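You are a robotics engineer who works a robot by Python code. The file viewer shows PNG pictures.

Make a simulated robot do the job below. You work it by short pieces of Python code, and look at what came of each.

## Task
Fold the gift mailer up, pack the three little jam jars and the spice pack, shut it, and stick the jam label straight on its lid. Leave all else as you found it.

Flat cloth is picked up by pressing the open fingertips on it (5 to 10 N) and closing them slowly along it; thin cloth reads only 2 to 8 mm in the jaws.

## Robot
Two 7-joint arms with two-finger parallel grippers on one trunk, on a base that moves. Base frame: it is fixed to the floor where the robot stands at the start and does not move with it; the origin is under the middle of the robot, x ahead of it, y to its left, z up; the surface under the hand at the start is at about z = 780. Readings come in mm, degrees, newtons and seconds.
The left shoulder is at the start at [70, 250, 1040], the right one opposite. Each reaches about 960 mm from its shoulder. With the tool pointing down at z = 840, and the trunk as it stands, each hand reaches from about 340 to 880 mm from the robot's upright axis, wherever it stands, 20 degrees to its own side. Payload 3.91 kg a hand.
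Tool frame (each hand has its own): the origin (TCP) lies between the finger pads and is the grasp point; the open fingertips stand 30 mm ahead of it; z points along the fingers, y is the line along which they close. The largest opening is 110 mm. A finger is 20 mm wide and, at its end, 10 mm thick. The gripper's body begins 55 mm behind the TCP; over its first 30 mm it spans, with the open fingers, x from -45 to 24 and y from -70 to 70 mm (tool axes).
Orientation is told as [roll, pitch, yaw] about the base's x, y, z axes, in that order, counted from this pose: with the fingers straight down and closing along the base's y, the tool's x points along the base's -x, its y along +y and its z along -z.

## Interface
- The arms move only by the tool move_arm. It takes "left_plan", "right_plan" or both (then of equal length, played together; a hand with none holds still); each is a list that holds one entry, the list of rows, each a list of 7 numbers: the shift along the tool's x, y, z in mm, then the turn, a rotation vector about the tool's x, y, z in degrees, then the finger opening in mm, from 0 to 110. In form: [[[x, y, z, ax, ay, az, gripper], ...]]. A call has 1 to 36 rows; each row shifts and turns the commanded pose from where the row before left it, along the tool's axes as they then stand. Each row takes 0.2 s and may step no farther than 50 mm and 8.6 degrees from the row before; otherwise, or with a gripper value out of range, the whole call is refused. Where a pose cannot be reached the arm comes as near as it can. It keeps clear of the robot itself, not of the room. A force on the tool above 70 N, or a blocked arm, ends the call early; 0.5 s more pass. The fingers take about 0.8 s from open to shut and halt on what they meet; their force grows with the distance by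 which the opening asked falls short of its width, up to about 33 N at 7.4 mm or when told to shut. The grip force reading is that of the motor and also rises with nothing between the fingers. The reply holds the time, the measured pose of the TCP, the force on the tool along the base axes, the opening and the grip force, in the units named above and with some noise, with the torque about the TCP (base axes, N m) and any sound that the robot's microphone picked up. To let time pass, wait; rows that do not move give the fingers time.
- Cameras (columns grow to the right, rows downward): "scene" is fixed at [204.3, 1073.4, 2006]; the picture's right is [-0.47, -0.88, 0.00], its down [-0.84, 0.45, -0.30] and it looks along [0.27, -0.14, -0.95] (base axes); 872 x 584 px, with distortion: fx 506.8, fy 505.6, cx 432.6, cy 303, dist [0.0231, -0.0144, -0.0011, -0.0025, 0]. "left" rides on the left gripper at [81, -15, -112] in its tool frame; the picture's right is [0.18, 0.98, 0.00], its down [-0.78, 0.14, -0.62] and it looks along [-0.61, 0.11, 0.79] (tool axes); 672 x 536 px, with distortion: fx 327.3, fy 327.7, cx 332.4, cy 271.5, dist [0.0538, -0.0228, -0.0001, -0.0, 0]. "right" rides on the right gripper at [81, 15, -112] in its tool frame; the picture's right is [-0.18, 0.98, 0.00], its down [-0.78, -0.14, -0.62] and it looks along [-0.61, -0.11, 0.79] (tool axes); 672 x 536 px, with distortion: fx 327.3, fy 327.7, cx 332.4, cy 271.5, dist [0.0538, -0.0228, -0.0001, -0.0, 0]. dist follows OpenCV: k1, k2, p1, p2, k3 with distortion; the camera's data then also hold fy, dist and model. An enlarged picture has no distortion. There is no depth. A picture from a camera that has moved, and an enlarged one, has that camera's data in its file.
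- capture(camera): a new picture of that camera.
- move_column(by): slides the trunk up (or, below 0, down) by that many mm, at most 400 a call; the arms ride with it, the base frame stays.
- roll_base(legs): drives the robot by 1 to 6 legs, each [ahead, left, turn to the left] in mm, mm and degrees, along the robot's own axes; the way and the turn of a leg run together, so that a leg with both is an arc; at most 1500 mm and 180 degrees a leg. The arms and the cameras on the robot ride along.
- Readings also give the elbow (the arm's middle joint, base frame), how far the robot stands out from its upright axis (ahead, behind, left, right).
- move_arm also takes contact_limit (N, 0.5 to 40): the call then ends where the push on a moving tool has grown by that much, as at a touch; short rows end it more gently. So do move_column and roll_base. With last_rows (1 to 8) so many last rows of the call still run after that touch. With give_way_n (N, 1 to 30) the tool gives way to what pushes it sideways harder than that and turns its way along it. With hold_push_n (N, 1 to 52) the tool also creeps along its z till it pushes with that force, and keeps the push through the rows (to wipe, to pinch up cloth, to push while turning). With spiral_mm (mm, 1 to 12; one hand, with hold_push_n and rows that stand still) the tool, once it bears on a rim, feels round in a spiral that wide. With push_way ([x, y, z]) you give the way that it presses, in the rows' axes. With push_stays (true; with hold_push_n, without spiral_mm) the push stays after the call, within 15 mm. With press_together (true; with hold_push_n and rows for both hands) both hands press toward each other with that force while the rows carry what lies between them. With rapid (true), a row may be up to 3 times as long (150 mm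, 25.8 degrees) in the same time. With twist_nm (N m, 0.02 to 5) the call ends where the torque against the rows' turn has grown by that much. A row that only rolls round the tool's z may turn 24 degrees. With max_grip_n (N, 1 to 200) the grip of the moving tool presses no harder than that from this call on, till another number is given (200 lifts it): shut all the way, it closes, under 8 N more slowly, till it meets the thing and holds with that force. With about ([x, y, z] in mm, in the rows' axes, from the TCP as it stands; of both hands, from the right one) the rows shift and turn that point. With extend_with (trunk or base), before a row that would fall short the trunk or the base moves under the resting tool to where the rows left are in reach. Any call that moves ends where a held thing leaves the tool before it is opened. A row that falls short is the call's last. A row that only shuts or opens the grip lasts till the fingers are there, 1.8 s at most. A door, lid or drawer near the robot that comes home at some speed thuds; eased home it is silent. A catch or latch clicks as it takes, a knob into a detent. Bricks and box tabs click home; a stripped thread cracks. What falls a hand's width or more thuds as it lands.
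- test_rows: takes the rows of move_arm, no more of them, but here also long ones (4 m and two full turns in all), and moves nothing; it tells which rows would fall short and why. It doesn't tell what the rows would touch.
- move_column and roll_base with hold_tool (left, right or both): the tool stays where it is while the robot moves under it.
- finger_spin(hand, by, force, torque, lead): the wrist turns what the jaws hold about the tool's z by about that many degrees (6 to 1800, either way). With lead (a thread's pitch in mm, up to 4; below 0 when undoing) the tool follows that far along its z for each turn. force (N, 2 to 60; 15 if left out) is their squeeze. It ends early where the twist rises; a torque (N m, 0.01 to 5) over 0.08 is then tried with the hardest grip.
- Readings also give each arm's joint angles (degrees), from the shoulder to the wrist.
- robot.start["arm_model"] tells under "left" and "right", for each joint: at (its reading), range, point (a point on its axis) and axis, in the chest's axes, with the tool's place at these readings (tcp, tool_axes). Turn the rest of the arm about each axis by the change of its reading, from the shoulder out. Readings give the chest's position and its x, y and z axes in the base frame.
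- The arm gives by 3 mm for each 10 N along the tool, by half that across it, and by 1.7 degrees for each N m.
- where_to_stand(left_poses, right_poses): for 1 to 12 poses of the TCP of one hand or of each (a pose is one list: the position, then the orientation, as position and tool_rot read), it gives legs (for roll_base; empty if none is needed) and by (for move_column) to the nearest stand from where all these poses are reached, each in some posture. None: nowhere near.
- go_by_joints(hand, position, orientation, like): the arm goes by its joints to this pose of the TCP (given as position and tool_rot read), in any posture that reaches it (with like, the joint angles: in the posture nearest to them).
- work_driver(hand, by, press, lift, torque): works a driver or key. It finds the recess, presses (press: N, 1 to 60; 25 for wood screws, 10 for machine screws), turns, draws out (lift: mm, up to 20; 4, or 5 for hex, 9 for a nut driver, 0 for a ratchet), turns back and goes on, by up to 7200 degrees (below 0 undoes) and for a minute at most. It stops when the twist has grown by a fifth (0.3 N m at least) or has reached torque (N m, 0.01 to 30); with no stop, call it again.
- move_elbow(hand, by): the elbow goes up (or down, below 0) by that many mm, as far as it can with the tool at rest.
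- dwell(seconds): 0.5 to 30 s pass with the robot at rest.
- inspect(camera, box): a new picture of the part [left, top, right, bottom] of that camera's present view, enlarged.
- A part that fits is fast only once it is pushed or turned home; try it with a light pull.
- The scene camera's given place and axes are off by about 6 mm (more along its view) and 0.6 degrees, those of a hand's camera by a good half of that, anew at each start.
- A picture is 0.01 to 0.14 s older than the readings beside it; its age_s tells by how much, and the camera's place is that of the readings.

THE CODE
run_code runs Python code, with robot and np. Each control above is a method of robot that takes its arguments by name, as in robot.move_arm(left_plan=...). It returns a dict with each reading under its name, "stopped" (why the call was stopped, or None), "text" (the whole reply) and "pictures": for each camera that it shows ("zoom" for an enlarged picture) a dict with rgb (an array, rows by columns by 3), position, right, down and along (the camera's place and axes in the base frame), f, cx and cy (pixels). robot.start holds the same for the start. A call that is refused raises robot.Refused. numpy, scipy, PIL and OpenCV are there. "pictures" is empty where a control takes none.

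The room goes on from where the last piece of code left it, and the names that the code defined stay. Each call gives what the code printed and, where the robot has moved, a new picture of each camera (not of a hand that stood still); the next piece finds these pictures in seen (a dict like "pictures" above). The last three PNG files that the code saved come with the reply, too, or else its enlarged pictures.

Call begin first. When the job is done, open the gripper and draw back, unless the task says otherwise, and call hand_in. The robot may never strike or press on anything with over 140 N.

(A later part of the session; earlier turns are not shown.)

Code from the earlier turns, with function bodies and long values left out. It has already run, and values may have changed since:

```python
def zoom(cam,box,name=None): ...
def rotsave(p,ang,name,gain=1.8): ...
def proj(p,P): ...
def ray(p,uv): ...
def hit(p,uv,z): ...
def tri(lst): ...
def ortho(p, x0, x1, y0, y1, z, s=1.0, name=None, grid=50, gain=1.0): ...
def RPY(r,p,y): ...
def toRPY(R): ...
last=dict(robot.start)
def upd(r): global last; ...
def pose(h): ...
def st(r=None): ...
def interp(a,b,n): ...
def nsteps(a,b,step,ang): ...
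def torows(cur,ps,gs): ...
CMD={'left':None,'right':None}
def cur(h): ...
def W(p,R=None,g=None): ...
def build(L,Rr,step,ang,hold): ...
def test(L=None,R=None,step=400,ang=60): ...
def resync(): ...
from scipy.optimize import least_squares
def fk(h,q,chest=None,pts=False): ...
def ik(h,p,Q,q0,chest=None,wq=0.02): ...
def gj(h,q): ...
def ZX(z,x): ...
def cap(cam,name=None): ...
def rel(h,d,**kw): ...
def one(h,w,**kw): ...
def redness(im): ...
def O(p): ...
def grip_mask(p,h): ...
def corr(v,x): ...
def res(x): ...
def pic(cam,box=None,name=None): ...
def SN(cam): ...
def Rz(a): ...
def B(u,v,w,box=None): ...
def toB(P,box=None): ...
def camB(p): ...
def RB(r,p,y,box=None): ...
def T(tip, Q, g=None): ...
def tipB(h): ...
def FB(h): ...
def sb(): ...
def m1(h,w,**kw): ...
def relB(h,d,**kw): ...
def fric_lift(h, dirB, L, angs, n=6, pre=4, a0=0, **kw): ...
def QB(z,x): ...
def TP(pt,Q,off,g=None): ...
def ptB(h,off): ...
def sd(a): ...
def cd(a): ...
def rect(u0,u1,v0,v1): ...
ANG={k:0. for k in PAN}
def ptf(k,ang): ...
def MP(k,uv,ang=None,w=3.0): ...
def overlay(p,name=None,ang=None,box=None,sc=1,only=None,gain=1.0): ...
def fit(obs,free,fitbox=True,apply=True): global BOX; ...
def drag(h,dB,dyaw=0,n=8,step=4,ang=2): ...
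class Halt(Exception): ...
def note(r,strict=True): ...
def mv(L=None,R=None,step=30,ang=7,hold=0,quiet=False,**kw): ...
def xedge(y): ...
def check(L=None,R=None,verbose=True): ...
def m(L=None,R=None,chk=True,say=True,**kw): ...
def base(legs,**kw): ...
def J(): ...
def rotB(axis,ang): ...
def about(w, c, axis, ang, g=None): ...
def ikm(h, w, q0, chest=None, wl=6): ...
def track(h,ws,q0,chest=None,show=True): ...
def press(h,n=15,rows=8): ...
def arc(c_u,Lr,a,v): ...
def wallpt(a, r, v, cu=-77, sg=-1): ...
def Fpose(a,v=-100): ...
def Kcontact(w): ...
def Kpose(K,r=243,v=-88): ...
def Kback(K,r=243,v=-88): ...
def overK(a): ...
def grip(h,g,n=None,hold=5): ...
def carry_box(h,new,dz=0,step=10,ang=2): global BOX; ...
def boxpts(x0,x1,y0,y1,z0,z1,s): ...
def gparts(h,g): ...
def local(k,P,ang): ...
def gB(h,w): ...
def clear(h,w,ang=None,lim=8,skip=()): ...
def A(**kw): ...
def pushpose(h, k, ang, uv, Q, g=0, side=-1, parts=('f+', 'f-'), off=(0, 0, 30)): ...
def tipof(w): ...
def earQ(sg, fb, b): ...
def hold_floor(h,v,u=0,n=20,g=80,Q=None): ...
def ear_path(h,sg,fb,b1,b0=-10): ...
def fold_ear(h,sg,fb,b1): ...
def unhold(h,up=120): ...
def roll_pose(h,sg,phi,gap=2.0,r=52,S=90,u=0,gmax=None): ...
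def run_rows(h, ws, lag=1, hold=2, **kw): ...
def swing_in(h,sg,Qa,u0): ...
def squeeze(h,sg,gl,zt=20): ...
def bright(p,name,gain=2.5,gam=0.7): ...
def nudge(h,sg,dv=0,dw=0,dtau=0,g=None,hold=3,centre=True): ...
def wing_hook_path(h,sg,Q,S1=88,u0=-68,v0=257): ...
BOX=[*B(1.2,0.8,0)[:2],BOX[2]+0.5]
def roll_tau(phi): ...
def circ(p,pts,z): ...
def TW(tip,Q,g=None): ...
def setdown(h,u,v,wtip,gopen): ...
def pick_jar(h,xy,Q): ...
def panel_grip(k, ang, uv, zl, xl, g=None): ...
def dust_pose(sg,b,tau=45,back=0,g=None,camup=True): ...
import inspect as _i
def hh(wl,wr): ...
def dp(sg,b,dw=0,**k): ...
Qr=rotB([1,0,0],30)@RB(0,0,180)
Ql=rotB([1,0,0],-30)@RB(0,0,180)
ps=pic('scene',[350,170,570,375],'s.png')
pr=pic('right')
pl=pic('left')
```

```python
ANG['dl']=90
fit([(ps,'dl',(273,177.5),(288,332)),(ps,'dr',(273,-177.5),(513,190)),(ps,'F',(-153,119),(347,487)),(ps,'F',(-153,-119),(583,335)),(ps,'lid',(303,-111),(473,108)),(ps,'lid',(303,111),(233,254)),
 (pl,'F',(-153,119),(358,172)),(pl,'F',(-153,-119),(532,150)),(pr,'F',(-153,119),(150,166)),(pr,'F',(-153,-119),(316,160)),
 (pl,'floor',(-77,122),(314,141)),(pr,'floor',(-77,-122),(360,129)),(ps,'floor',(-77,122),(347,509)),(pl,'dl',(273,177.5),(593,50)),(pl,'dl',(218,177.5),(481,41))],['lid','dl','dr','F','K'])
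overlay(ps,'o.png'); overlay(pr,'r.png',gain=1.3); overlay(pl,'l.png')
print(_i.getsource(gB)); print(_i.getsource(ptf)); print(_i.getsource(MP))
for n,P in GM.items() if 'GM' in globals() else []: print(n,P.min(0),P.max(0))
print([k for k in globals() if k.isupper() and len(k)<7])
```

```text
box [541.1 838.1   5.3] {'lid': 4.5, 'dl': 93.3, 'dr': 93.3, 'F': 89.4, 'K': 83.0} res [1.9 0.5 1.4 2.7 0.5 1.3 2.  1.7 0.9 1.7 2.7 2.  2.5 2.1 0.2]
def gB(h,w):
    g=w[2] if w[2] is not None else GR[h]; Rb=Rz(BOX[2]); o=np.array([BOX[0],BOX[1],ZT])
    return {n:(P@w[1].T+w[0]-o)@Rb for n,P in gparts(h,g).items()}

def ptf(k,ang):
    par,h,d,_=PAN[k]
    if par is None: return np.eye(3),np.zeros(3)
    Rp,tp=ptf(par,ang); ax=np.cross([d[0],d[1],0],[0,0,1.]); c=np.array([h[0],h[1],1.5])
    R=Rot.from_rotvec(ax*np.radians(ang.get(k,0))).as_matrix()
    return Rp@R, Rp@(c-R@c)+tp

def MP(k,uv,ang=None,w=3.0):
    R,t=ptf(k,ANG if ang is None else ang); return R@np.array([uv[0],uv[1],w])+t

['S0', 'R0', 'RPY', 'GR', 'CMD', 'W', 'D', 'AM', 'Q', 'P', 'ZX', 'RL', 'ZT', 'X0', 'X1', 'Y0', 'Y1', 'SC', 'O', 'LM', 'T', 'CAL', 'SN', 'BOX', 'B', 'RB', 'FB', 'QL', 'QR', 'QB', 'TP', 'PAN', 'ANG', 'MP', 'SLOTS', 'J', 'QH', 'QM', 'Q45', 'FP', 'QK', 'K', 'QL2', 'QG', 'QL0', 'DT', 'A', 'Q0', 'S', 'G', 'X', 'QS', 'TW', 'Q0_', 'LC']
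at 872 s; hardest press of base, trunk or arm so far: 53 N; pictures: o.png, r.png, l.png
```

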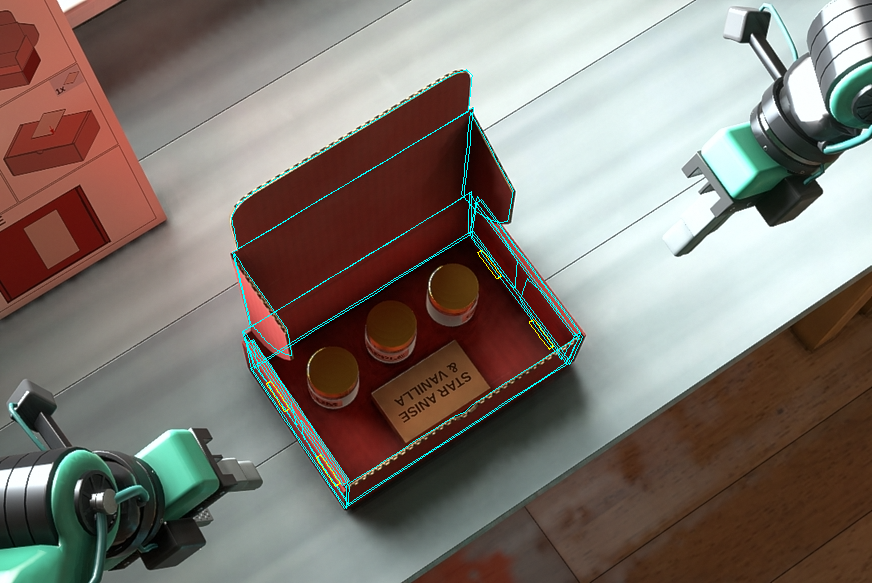

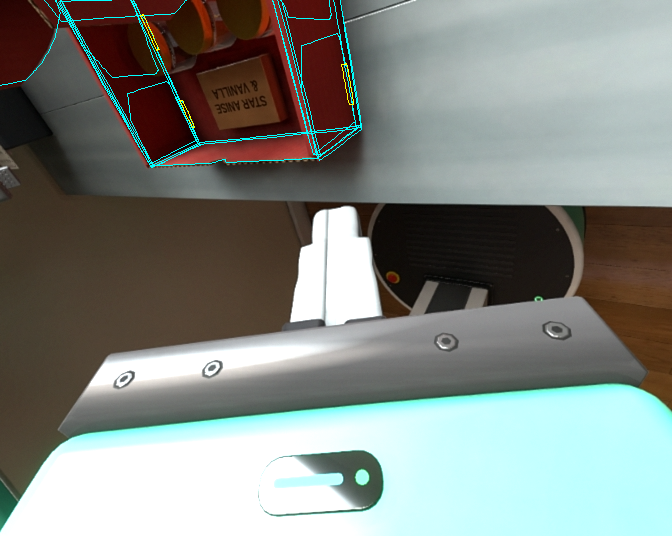

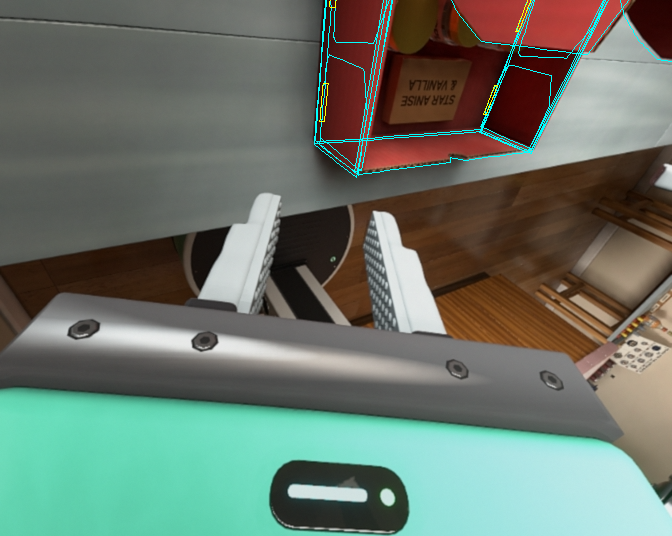

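```python
J()
```

```text
L [79.3, 61.9, -90.8, 99.9, -70.2, 65.2, 26.3] [145.9, 1329.6, 1205.7] 
R [87.9, 50.1, -103.2, 111.0, -81.3, 50.0, 58.6] [328.0, 205.0, 1233.7] chest [-60.6, 711.7, 1245.9]
at 872 s; hardest press of base, trunk or arm so far: 53 N; pictures: none, as the robot has not moved
```

```python
def AL(al,t): return A(lid=180-al-ANG['K'],tuck=t)
def tuck_pose(sg,al,t,tau=90,back=0,g=None,cam=1,s=45,vv=82):
    zl=np.array([-cd(tau),-sg*sd(tau),0]); xl=np.array([sd(tau),-sg*cd(tau),0])*cam
    uv=np.array([303+s,sg*vv,0])-back*zl
    return panel_grip('tuck',AL(al,t),uv[:2],zl,xl,g)
for tau in (90,70,55):
  for cam in (1,-1):
    seq=[(92,0),(88,20),(82,40),(75,60),(68,80),(60,98)]
    pre=tuck_pose(-1,92,0,tau,70,30,cam)
    ws=[pre]+[tuck_pose(-1,a,t,tau,0,2.5,cam) for a,t in seq]
    print(tau,cam,toRPY(pre[1]),check(R=ws), clear('right',ws[-1],AL(60,98),skip=('tuck',)))
```

```text
TEST(25 rows): right hand would fall short: row 23, 24, 25 (row 23: joint 7 at its end (1 is at the shoulder); short by 9.0 mm and 9.0 degrees; another posture of the arm reaches the last pose; with extend_with the robot looks for a place from which the rows are in reach)
90 1 [ -90.    88.  -174.7] False ['f-/dr 0']
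90 -1 [ 90.  -88.    5.3] True ['f+/dr 0']
TEST(25 rows): right hand would fall short: row 23, 24, 25 (row 23: joint 7 at its end (1 is at the shoulder); short by 9.0 mm and 7.0 degrees; another posture of the arm reaches the last pose; with extend_with the robot looks for a place from which the rows are in reach)
70 1 [ -5.8  69.9 -90.2] False ['f-/dr 0']
70 -1 [  5.8 -69.9  89.8] True ['f+/dr 0']
55 1 [ -3.5  55.  -87.6] True ['f-/dr 0']
55 -1 [  3.5 -55.   92.4] True ['f+/dr 0']
at 872 s; hardest press of base, trunk or arm so far: 53 N; pictures: scene
```

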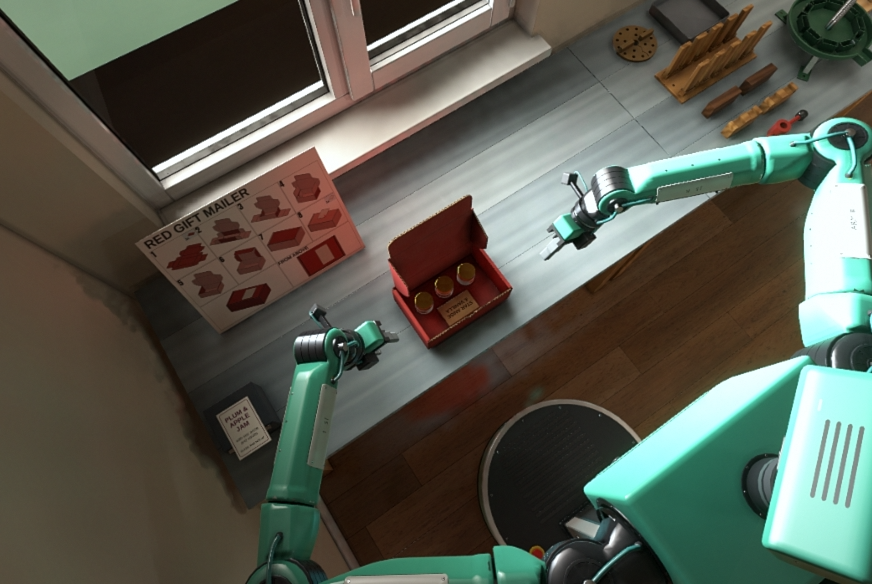

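```python
for tau,s,vv in ((90,50,86),(70,48,84),(55,48,75),(55,46,60),(45,46,65),(45,46,50)):
    print(tau,s,vv,[ (t,clear('right',tuck_pose(-1,62,t,tau,0,2.5,1,s,vv),AL(62,t),lim=15,skip=('tuck',))) for t in (85,92,100,106)])
for tau,s,vv in ((55,46,60),(45,46,55)):
  for cam in (1,-1):
    seq=[(92,0),(88,20),(82,40),(75,60),(70,80),(65,103)]
    pre=tuck_pose(-1,92,0,tau,70,30,cam,s,vv)
    ws=[pre]+[tuck_pose(-1,a,t,tau,0,2.5,cam,s,vv) for a,t in seq]
    print(tau,cam,check(R=ws))
    if cam==1: track('right',ws,last['right_joint angles'])
```

```text
90 50 86 [(85, ['f-/dr 7']), (92, ['f-/dr 3']), (100, ['f+/dr 14', 'f-/dr 1']), (106, ['f+/dr 10', 'f-/dr 0'])]
70 48 84 [(85, ['f-/dr 11']), (92, ['f-/dr 5']), (100, ['f+/dr 15', 'f-/dr 0']), (106, ['f+/dr 10', 'f-/dr 0'])]
55 48 75 [(85, ['f-/dr 14']), (92, ['f-/dr 8', 'body/Sr 14', 'body/Tr 13']), (100, ['f-/dr 0', 'body/eFr 13', 'body/Sr 8', 'body/Tr 9', 'body/Ir 15']), (106, ['f+/dr 11', 'f-/dr 0', 'body/eFr 13', 'body/Sr 7', 'body/Tr 9', 'body/Ir 14'])]
55 46 60 [(85, []), (92, ['f-/dr 10', 'body/eFr 13', 'body/Sr 9', 'body/Tr 8', 'body/Ir 12']), (100, ['f-/dr 1', 'body/eFr 6', 'body/Sr 1', 'body/Tr 1', 'body/Ir 4']), (106, ['f+/dr 11', 'f-/dr 0', 'body/eFr 6', 'body/Sr 1', 'body/Tr 0', 'body/Ir 0'])]
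45 46 65 [(85, ['body/F 13', 'body/eFr 15', 'body/Sr 13', 'body/Tr 13', 'body/Ir 15']), (92, ['f-/dr 12', 'body/F 8', 'body/eFr 3', 'body/Sr 1', 'body/Tr 0', 'body/Ir 3']), (100, ['f-/dr 2', 'body/F 14', 'body/eFr 0', 'body/Sr 0', 'body/Tr 0', 'body/Ir 0']), (106, ['f+/dr 11', 'f-/dr 0', 'body/eFr 0', 'body/Sr 0', 'body/Tr 0', 'body/Ir 0', 'wrist/table 4'])]
45 46 50 [(85, ['body/F 12', 'body/eFr 14', 'body/Sr 13', 'body/Tr 13', 'body/Ir 15']), (92, ['body/F 0', 'body/eFr 0', 'body/Sr 0', 'body/Tr 0', 'body/Ir 0']), (100, ['f-/dr 11', 'body/F 3', 'body/eFr 0', 'body/Sr 0', 'body/Tr 0', 'body/Ir 0', 'wrist/Sr 15']), (106, ['f-/dr 9', 'body/F 7', 'body/eFr 0', 'body/Sr 0', 'body/Tr 0', 'body/Ir 0', 'body/dr 15', 'wrist/F 10', 'wrist/eFr 9', 'wrist/Sr 6', 'wrist/Tr 11', 'wrist/Ir 15', 'wrist/table 4'])]
55 1 True
[ 76.  32. -70.  73. -60.  66. -57.] err 0.0 elbow [ 390.  310. 1168.]
[ 74.  26. -72.  72. -63.  61. -56.] err 0.0 elbow [ 400.  346. 1150.]
[ 70.  34. -73.  91. -79.  43. -58.] err 0.0 elbow [ 374.  294. 1136.]
[  60.   39.  -70.  105. -110.   28.  -56.] err 0.0 elbow [ 337.  262. 1092.]
[  39.   37.  -57.  110. -136.   18.  -69.] err 0.0 elbow [270. 265. 997.]
[  31.   35.  -57.  105. -142.   -3.  -92.] err 0.0 elbow [234. 271. 962.]
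[  36.   34.  -69.   92. -146.  -32. -110.] err 0.0 elbow [256. 284. 970.]
55 -1 True
45 1 True
[ 83.  29. -76.  72. -64.  69. -51.] err 0.0 elbow [ 404.  329. 1209.]
[ 80.  24. -78.  71. -67.  64. -50.] err 0.0 elbow [ 412.  362. 1186.]
[ 78.  33. -80.  93. -89.  46. -44.] err 0.0 elbow [ 389.  304. 1175.]
[  63.   37.  -73.  109. -131.   38.  -34.] err 0.0 elbow [ 350.  274. 1102.]
[  32.   30.  -50.  114. -159.   31.  -55.] err 0.0 elbow [246. 301. 952.]
[  16.   23.  -41.  108. -155.    7.  -94.] err 0.0 elbow [162. 337. 891.]
[  23.   26.  -55.   92. -151.  -30. -113.] err 0.0 elbow [201. 324. 914.]
45 -1 True
at 872 s; hardest press of base, trunk or arm so far: 53 N; pictures: scene
```

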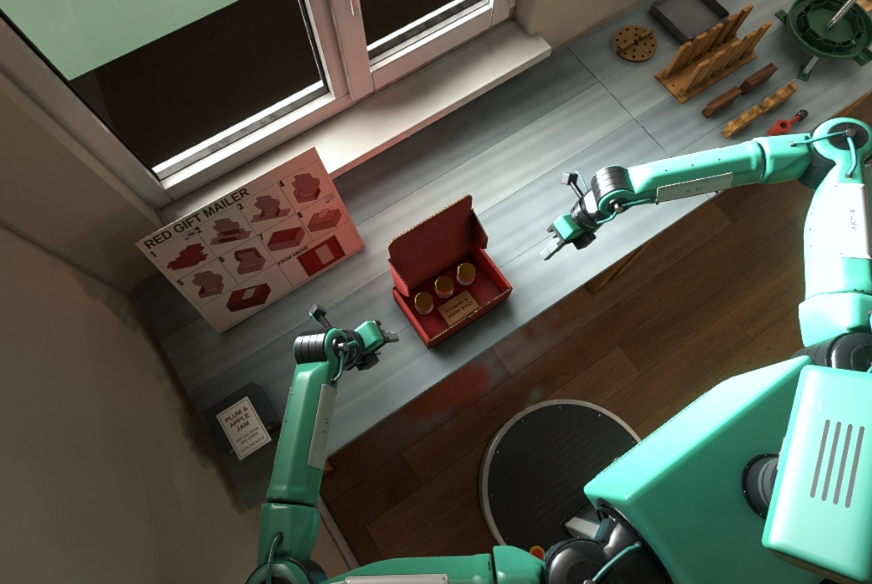

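```python
def straddle(al,t,sA=38,sB=35,v=0,cam=1,dg=0,back=0,shift=0):
    a=AL(al,t); PA=MP('lid',(303-sA,v),a,w=0); PB=MP('tuck',(303+sB,v),a,w=0)
    d=PA-PB; g=np.linalg.norm(d); d=d/g; z=np.array([d[2],0,-d[0]])
    return T((PA+PB)/2-back*z+shift*d,QB(z,[0,cam,0]),min(110,g+dg))
seq=[(58,52),(50,52),(48,70),(46,90),(44,106),(32,106),(20,106),(10,96),(0,88)]
for a,t in seq:
    w=straddle(a,t); print(a,t,round(w[2],1),np.degrees(np.arctan2(w[1][2,2],w[1][0,2])).round(),toB(w[0]))
for h in ('right','left'):
  for cam in (1,-1):
    ws=[straddle(a,t,cam=cam) for a,t in seq]
    print(h,cam,toRPY(ws[0][1]))
    mid=T([-55,-200 if h=='right' else 200,300],ws[0][1],60)
    print(check(**{'R' if h=='right' else 'L':[mid]+ws}))
```

```text
58 52 66.9 -123.0 [ 16.3  -0.  216. ]
50 52 66.9 -115.0 [ -2.5  -0.  204.9]
48 70 61.5 -105.0 [-10.1   0.  197.8]
46 90 53.8 -93.0 [-16.    0.  189.9]
44 106 46.4 -84.0 [-19.9   0.  183.1]
32 106 46.4 -72.0 [-39.7  -0.  158.7]
20 106 46.4 -60.0 [-54.1  -0.  130.7]
10 96 51.1 -55.0 [-62.5  -0.  107. ]
0 88 54.6 -48.0 [-66.6   0.   82.1]
right 1 [-33.1   0.  -84.7]
True
right -1 [33.1 -0.  95.3]
TEST(23 rows): right hand would fall short: row 23 (row 23: joint 5, 7 at its end (1 is at the shoulder); short by 16.0 mm and 4.0 degrees; another posture of the arm reaches the last pose; with extend_with the robot looks for a place from which the rows are in reach)
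False
left 1 [-33.1   0.  -84.7]
TEST(24 rows): left hand would fall short: row 24 (row 24: joint 5, 7 at its end (1 is at the shoulder); short by 7.0 mm and 2.0 degrees; another posture of the arm reaches the last pose; with extend_with the robot looks for a place from which the rows are in reach)
False
left -1 [33.1 -0.  95.3]
True
at 872 s; hardest press of base, trunk or arm so far: 53 N; pictures: scene
```

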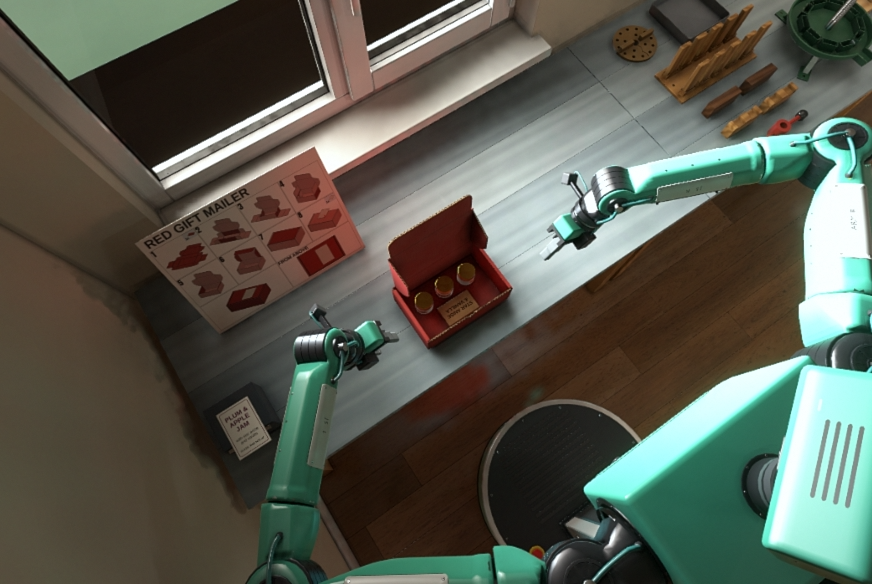

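```python
ANG['K']=85.5; ANG['lid']=2.2
Qb=rotB([0,1,0],35)@RB(0,0,180); print(Qb[:,2],Qb[:,0])
wb=T([93,0,58],Qb,80)
print(clear('left',wb,lim=25))
path=[T([20,200,200],rotB([0,1,0],15)@RB(0,0,180),80),T([150,190,170],Qb),T([150,60,150],Qb),T([135,0,110],Qb)]
for w in path: print(clear('left',w,lim=30), w[0].round(), np.vstack(list(gB('left',w).values())).max(0))
print(check(L=path+[wb]))
track('left',path+[wb],last['left_joint angles'])
print(toB(np.array([777,967,781.])))
```

```text
[-0.6 -0.1 -0.8] [ 0.8  0.1 -0.6]
['f+/K 1', 'f+/lid 8', 'f-/K 1', 'f-/lid 8', 'body/lid 18']
[] [ 550. 1040. 1010.] [177.7 272.  464.6]
[] [ 690. 1043.  976.] [347.4 262.  412.8]
[] [702. 913. 956.] [347.4 132.  392.8]
[] [693. 852. 916.] [332.4  72.  352.8]
TEST(15 rows): left hand would fall short: row 6, 7, 8, 9, 10, 11, 12, 13, 14, 15 (row 6: the arm is stretched; short by 7.0 mm and 1.0 degrees; no clear posture reaches the last pose from here; it does with the base 100.0 mm ahead and 0.0 to the left and the trunk moved by -150.0; with extend_with the robot looks for a place from which the rows are in reach)
False
[  93.   38. -102.   77.  -76.   92.   38.] err 0.0 elbow [ 284. 1227. 1257.]
[  84.    3. -104.    6.  -76.  107.    2.] err 41.8 elbow [ 376. 1008. 1197.]
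[  82.   -6. -100.    6.  -75.  104.   12.] err 49.3 elbow [ 376.  946. 1189.]
[ 79. -10. -99.   6. -75. 100.  16.] err 51.1 elbow [ 371.  917. 1169.]
[  74.  -10. -100.    6.  -75.  100.   16.] err 32.3 elbow [ 363.  913. 1138.]
[246.7 106.8   0. ]
at 872 s; hardest press of base, trunk or arm so far: 53 N; pictures: scene
```

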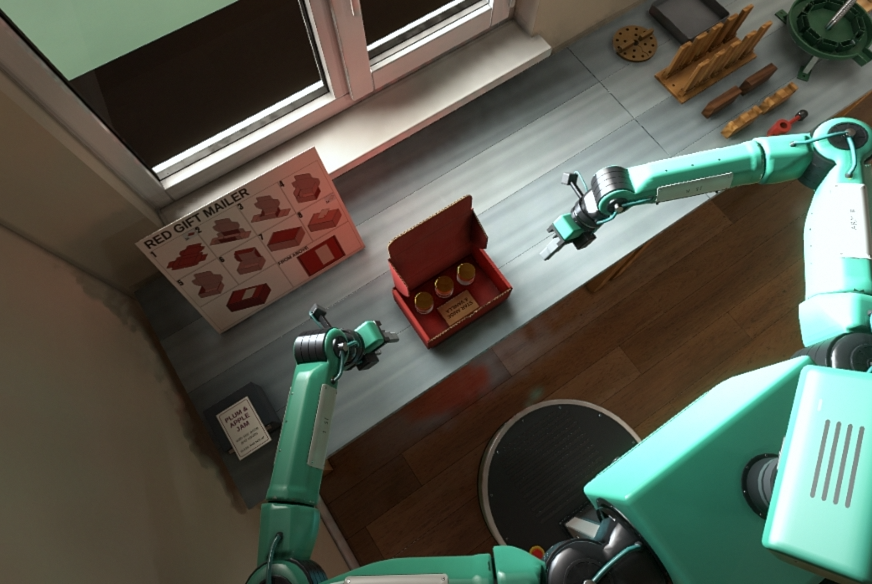

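```python
Qb=RB(0,60,80)
wb=T([93.5,70,55],Qb,0)
print(clear('left',wb,lim=25))
path=[T([20,200,170],RB(-10,30,135),0),T([100,190,130],Qb),T([110,140,80],Qb),T([106,72,57],Qb)]
for w in path: print(clear('left',w,lim=30), w[0].round(), np.vstack(list(gB('left',w).values())).max(0))
print(check(L=path+[wb]))
track('left',path+[wb],last['left_joint angles'])
print([round(hh(wb,straddle(a,t,v=60))) for a,t in seq])
```

```text
['f+/K 0', 'f+/lid 0', 'f+/eKl 4', 'f+/Sl 8', 'f+/Tl 12', 'f+/Il 12', 'f+/dl 2', 'f-/K 9', 'f-/lid 12', 'f-/eKl 19', 'f-/Sl 23', 'f-/dl 17', 'body/lid 23', 'body/dl 21', 'cam/lid 20', 'cam/dl 20']
[] [ 528. 1044.  977.] [ 49.1 309.  418.9]
[] [ 625. 1062.  926.] [194.  438.8 319.6]
['f+/K 23', 'f+/lid 28', 'f+/eKl 24', 'f+/Sl 20', 'f+/Tl 22', 'f+/Il 27', 'f+/dl 27'] [ 640. 1013.  876.] [204.  388.8 269.6]
['f+/K 0', 'f+/lid 0', 'f+/eKl 0', 'f+/Sl 0', 'f+/Tl 4', 'f+/Il 4', 'f+/dl 0', 'body/lid 27', 'body/dl 26', 'cam/lid 29'] [642. 945. 853.] [200.  320.8 246.6]
True
[  80.   60.  -94.  109. -115.   52.   14.] err 0.0 elbow [ 162. 1320. 1206.]
[  61.   30.  -55.   37.  -61.   93. -102.] err 0.0 elbow [ 277. 1182. 1086.]
[  61.   22.  -57.   28.  -62.   90. -107.] err 0.0 elbow [ 300. 1134. 1073.]
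[  59.   19.  -58.   31.  -62.   84. -104.] err 0.0 elbow [ 301. 1111. 1055.]
[  57.   21.  -58.   38.  -62.   82. -102.] err 0.0 elbow [ 288. 1128. 1046.]
[41, 48, 55, 65, 76, 84, 87, 91, 98]
at 872 s; hardest press of base, trunk or arm so far: 53 N; pictures: scene
```

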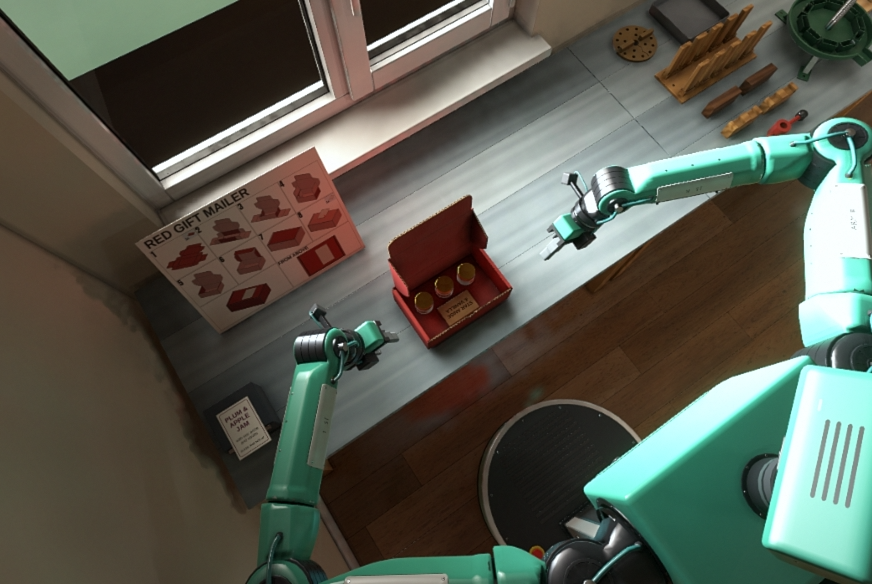

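```python
for u in (95,97,99,101): print(u,clear('left',T([u,70,52],Qb,0),lim=8))
CMD['left']=None; CMD['right']=None
m(L=[T([20,200,170],RB(-10,30,135),0),T([100,190,130],Qb),T([108,140,85],Qb)],step=25,hold=2)
CMD['right']=None
TK=dict(tau=55,s=48,vv=70,cam=1)
al0=180-ANG['K']-ANG['lid']
m(R=[T([20,-190,300],RB(10,30,-130),36),tuck_pose(-1,al0,0,back=65,g=36,**TK)],step=25,hold=2)
pl=pic('left'); overlay(pl,'l.png',gain=1.2)
pr=pic('right'); overlay(pr,'r.png',gain=1.2)
```

```text
95 ['f+/K 0', 'f+/lid 0', 'f+/eKl 6', 'f+/dl 3']
97 ['f+/K 1', 'f+/lid 1', 'f+/eKl 8', 'f+/dl 5']
99 ['f+/K 3', 'f+/lid 3', 'f+/dl 7']
101 ['f+/K 5', 'f+/lid 5']
  L tip [106.5 141.7  85.2] F [ 0.  -0.6  0.1] op 0.0 | R tip [ -75.5 -193.1  170.1] F [ 0.1 -0.1 -0.7] op 0.3
  L tip [106.9 142.   84.9] F [0.9 0.2 0.1] op 0.0 | R tip [  92.6 -123.3  313.9] F [ 0.4 -0.   0.1] op 36.1
at 882 s; hardest press of base, trunk or arm so far: 53 N; pictures: scene, right, left, l.png, r.png
```

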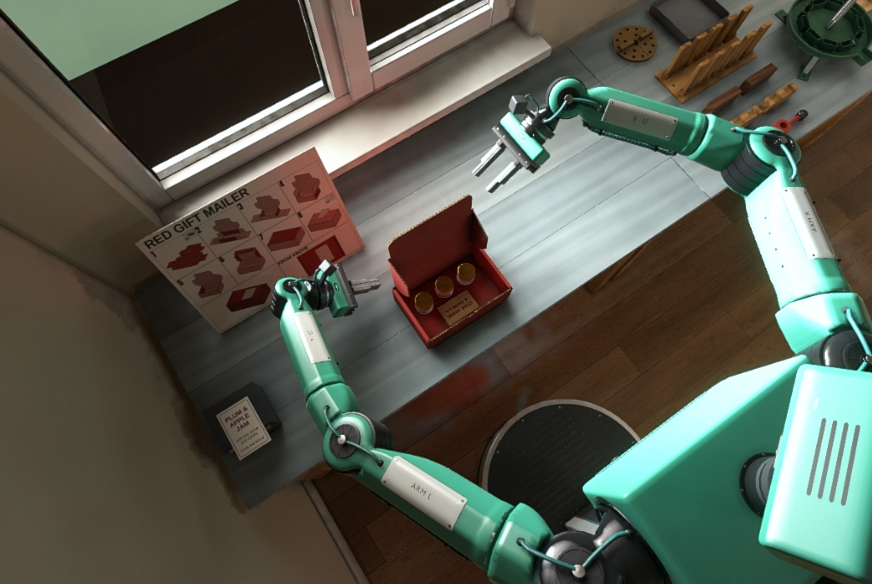

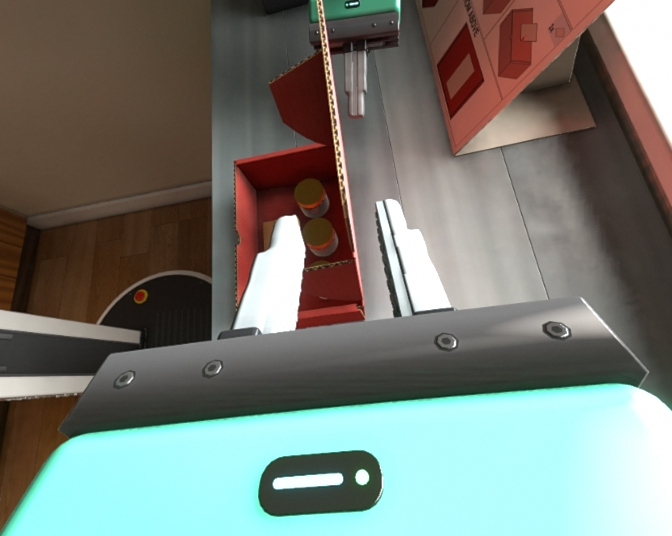

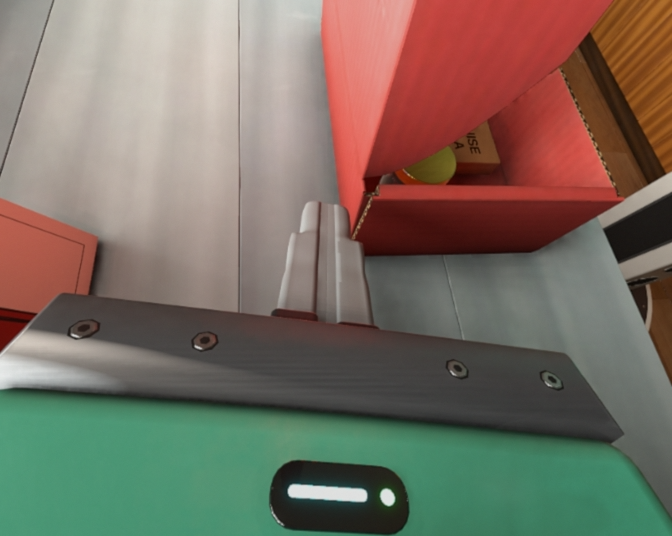

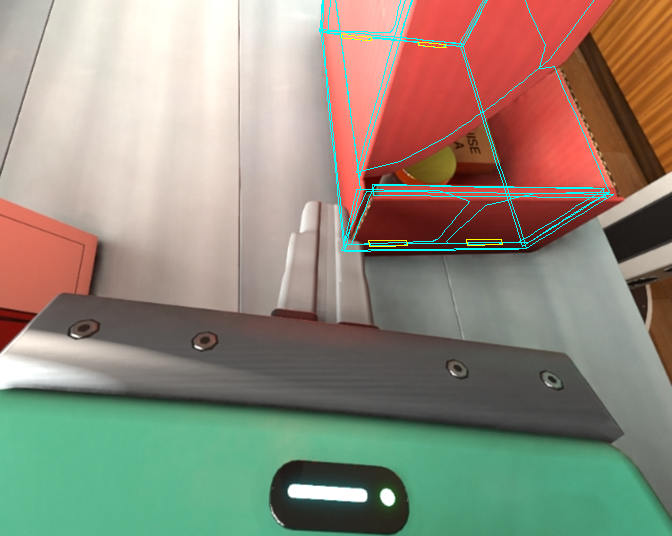

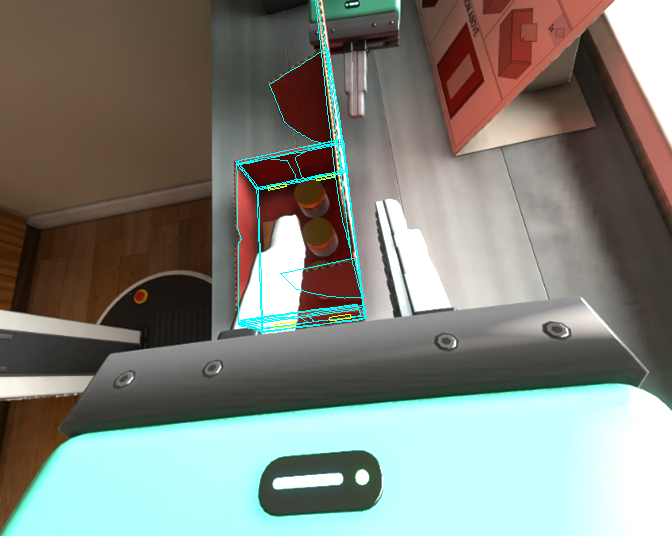

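```python
zr=pic('right',[200,120,400,340],'zr.png')
zl=pic('left',[320,30,650,290],'zl.png')
overlay(zl,'zlo.png',gain=1.0)
```

```text
at 882 s; hardest press of base, trunk or arm so far: 53 N; pictures: zr.png, zl.png, zlo.png
```

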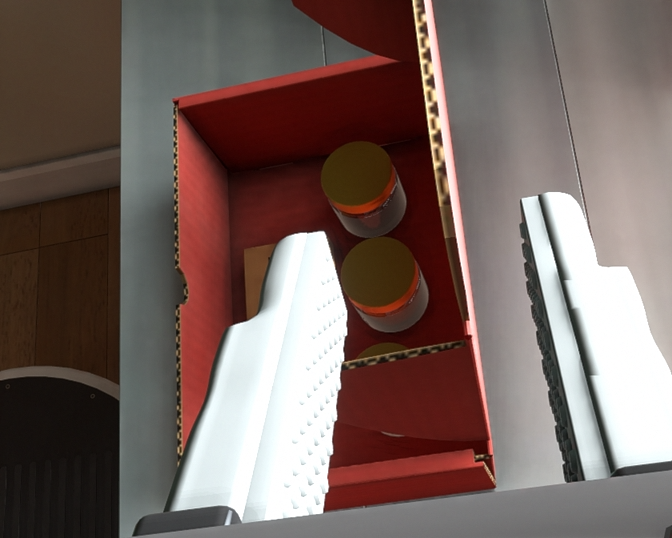

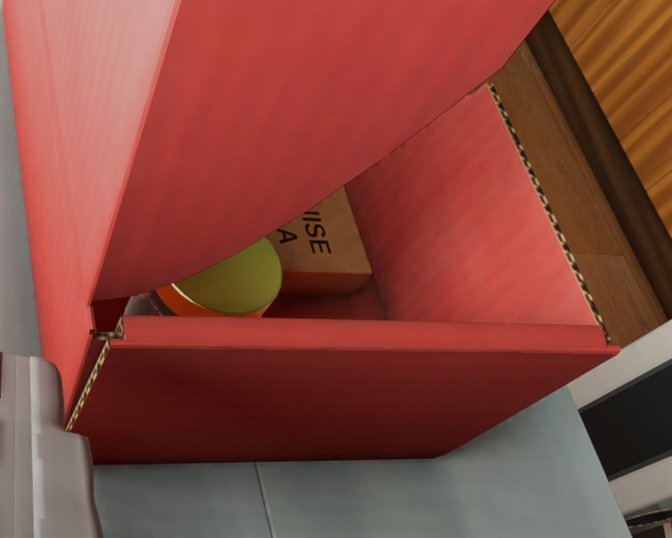

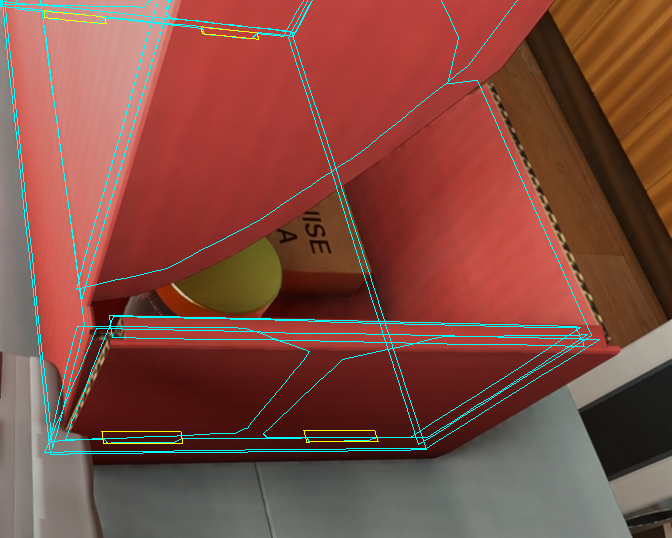

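```python
def fit3(obs,free,apply=True,fitbox=True):
    global BOX
    def unpack(x):
        a=dict(ANG); a.update(zip(free,x[3:])); return (list(x[:3]) if fitbox else BOX),a
    def f(x):
        b,a=unpack(x); o=[]
        for p,k,uv,px in obs:
            P=B(*MP(k,uv[:2],a,w=uv[2]),box=b); o+=list(np.cross(P-p['position'],ray(p,px)))
        return np.r_[o,0.003*(x-x0)]
    x0=np.r_[BOX,[ANG[k] for k in free]]
    s=least_squares(f,x0); b,a=unpack(s.x)
    print('box',np.array(b),{k:round(float(a[k]),1) for k in free},'res',np.linalg.norm(s.fun[:3*len(obs)].reshape(-1,3),axis=1))
    if apply: BOX=[float(x) for x in b];ANG.update(a)
fit3([(zl,'Sl',(-78.5,198,0),(620,349)),(zl,'Sl',(78.5,198,0),(111,346)),(zl,'Sl',(-78.5,122,0),(437,457)),(zl,'K',(152.5,119,1.5),(100,335)),(zl,'F',(-153,11,1.5),(491,86)),
 (zr,'F',(-153,119,1.5),(175,104)),(zr,'F',(-153,11,1.5),(180,268)),(zr,'F',(-153,-11,1.5),(180,304)),(zr,'K',(152.5,-119,1.5),(488,457)),(zr,'Sr',(78.5,-198,0),(476,463)),(zr,'lid',(303,-111,1.5),(468,335)),(pr,'dl',(273,177.5,1.5),(270,84))],['K','F','lid','dl'])
overlay(zl,'zlo.png'); overlay(zr,'zro.png',gain=1.3)
print(MP('K',(152.5,0),w=1.5),MP('F',(-153,50),w=3))
```

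```text
box [536.7 838.2   5.4] {'K': 85.5, 'F': 91.4, 'lid': 0.2, 'dl': 96.7} res [0.7 1.7 0.8 2.  2.3 0.7 2.1 1.9 1.6 1.2 1.2 0.7]
[82.9  0.  76.8] [-73.7  50.   77.4]
at 882 s; hardest press of base, trunk or arm so far: 53 N; pictures: zlo.png, zro.png
```

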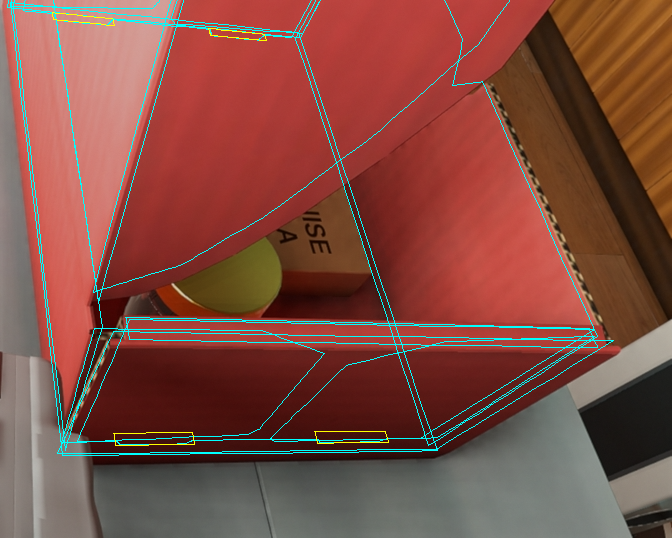

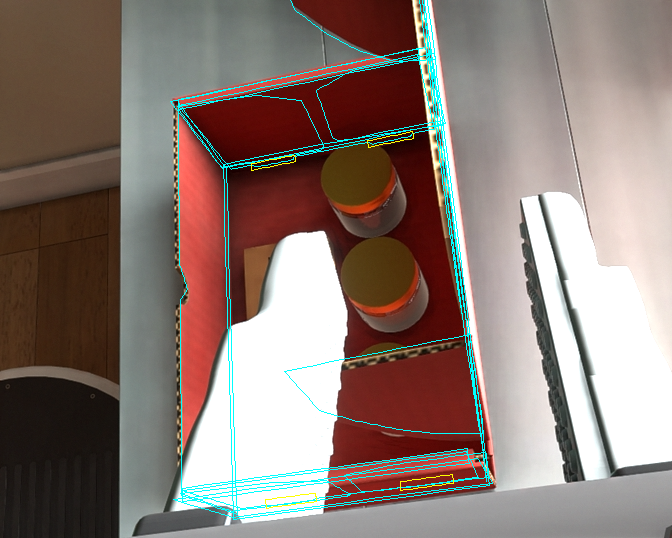

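```python
ANG['dl']=94; ANG['F']=90.5; ANG['lid']=0.8
Qb=RB(0,60,80)
CMD['left']=None
m(L=[T([108,110,72],Qb),T([104,70,52],Qb),T([98,70,52],Qb)],step=15,hold=2)
CMD['right']=None
al0=180-ANG['K']-ANG['lid']; print(al0)
m(R=[tuck_pose(-1,al0,0,back=60,g=36,**TK),tuck_pose(-1,al0,0,back=0,**TK)],step=12,hold=1)
grip('right',0,28,hold=7)
pr=pic('right'); overlay(pr,'r0.png',gain=1.2)
CMD['right']=None
def alt(t): return al0-(al0-72)*min(1,t/60)
m(R=[tuck_pose(-1,alt(t),t,**TK) for t in range(5,46,5)],step=12,ang=3,hold=2)
pr=pic('right'); overlay(pr,'r.png',ang=AL(alt(45),45),gain=1.2)
ps=pic('scene',[350,170,570,375]); overlay(ps,'o.png',ang=AL(alt(45),45))
```

```text
L tip [98.2 70.9 53.1] F [-0.4 -1.  -1.2] op 0.0 | R tip [  96.7 -124.2  313.6] F [0.6 1.7 0.5] op 36.1
93.65778354279027
  L tip [98.1 71.2 53.1] F [-0.5 -0.9  0.2] op 0.0 | R tip [ 95.9 -70.2 273.6] F [ 0.2 -0.8 -0.9] op 36.1
  L tip [98.3 71.2 53. ] F [-0.9 -0.2 -0.2] op 0.0 | R tip [ 96.2 -69.9 273.7] F [ 0.4 -0.9  0.6] op 2.3
  grip 2.3 27.8
  L tip [98.2 70.9 53.1] F [-1.1  0.5  0.4] op 0.0 | R tip [  7.5 -69.6 249.8] F [-0.2 -1.   0.2] op 2.4
at 895 s; hardest press of base, trunk or arm so far: 53 N; pictures: scene, right, left, r0.png, r.png, o.png
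```

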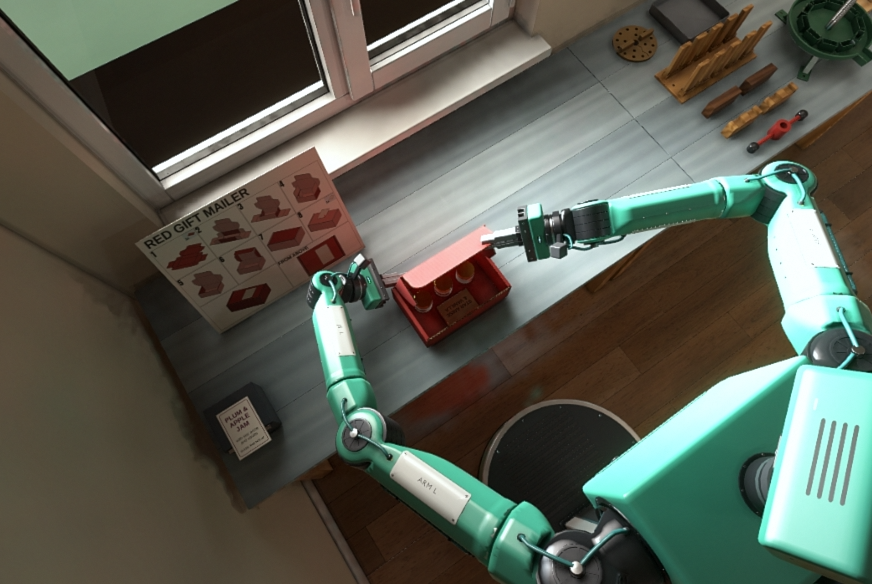

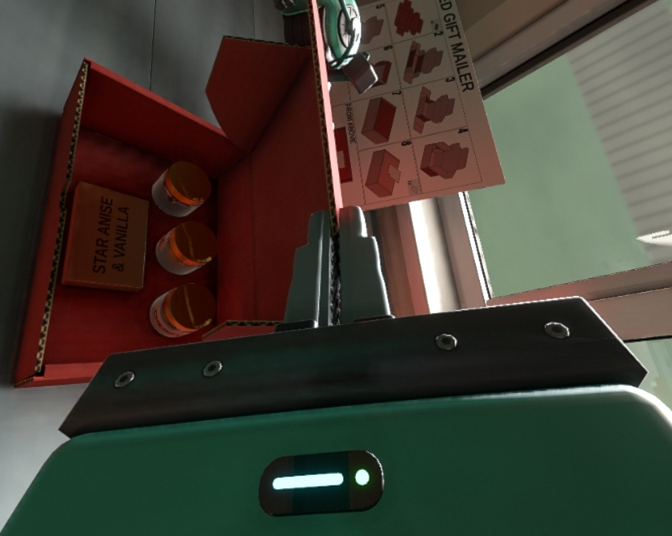

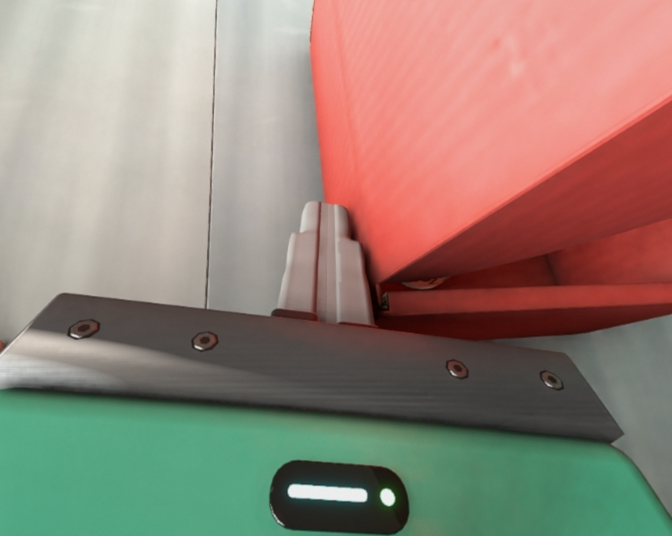

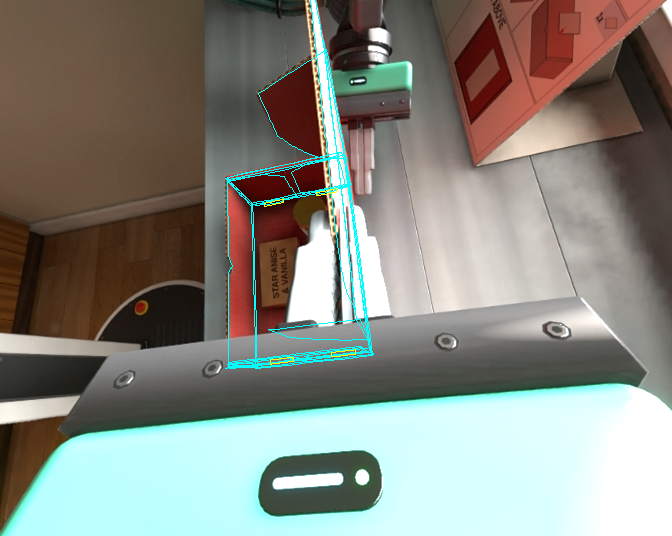

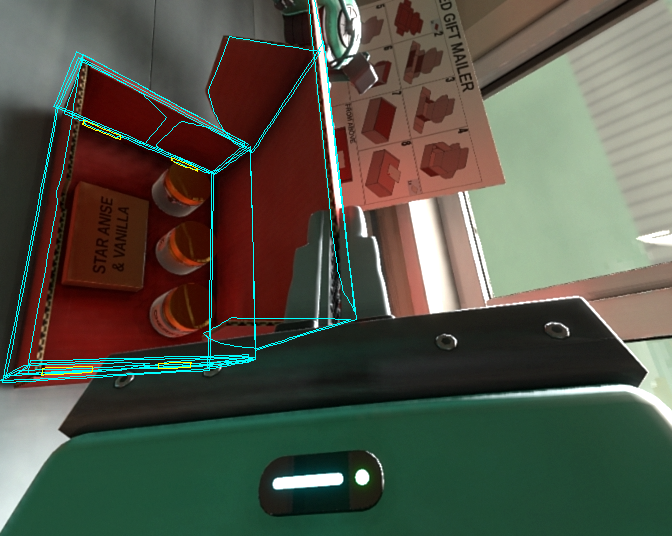

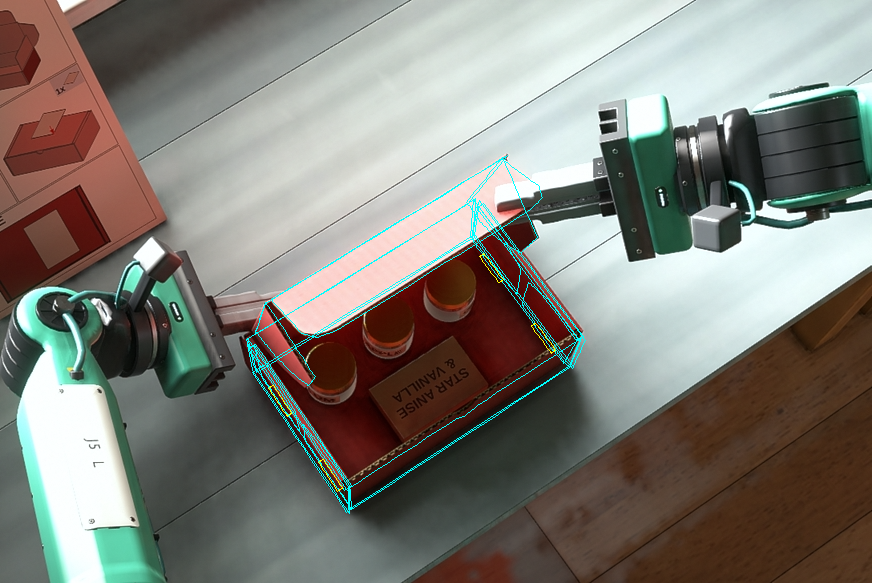

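```python
CMD['right']=None
ws=[tuck_pose(-1,alt(t),t,**TK) for t in range(50,96,5)]
print(clear('right',ws[-1][:2]+(2.5,) if isinstance(ws[-1],tuple) else W(ws[-1][0],ws[-1][1],2.5),AL(72,95),lim=20,skip=('tuck',)))
track('right',ws[::3],last['right_joint angles'])
m(R=ws,step=12,ang=3,hold=3); J()
print(last['right_moment'])
pr=pic('right'); overlay(pr,'r.png',ang=AL(72,95),gain=1.5)
ps=pic('scene',[350,170,570,375]); overlay(ps,'o.png',ang=AL(72,95))
```

```text
['f-/dr 5']
[  56.   43.  -73.  113. -140.   18.  -43.] err 0.0 elbow [ 311.  235. 1072.]
[  36.   39.  -58.  112. -148.   12.  -65.] err 0.0 elbow [252. 250. 986.]
[  31.   37.  -56.  108. -145.    0.  -86.] err 0.0 elbow [231. 261. 960.]
[  33.   36.  -62.  101. -143.  -16. -101.] err 0.0 elbow [241. 265. 965.]
  L tip [98.1 71.  53.1] F [ 0.4 -1.  -0.9] op 0.0 | R tip [ -8.1 -68.9 200.9] F [ 0.1 -0.4  0.2] op 2.4
L [61.7, 24.5, -75.8, 40.2, -45.6, 76.8, -103.8] [290.6, 1145.7, 1067.1] 
R [32.3, 36.4, -61.2, 101.4, -145.6, -16.1, -98.3] [234.5, 264.8, 964.2] chest [-60.1, 711.6, 1239.5]
[-0.11, 0.27, -0.02]
at 900 s; hardest press of base, trunk or arm so far: 53 N; pictures: scene, right, r.png, o.png
```

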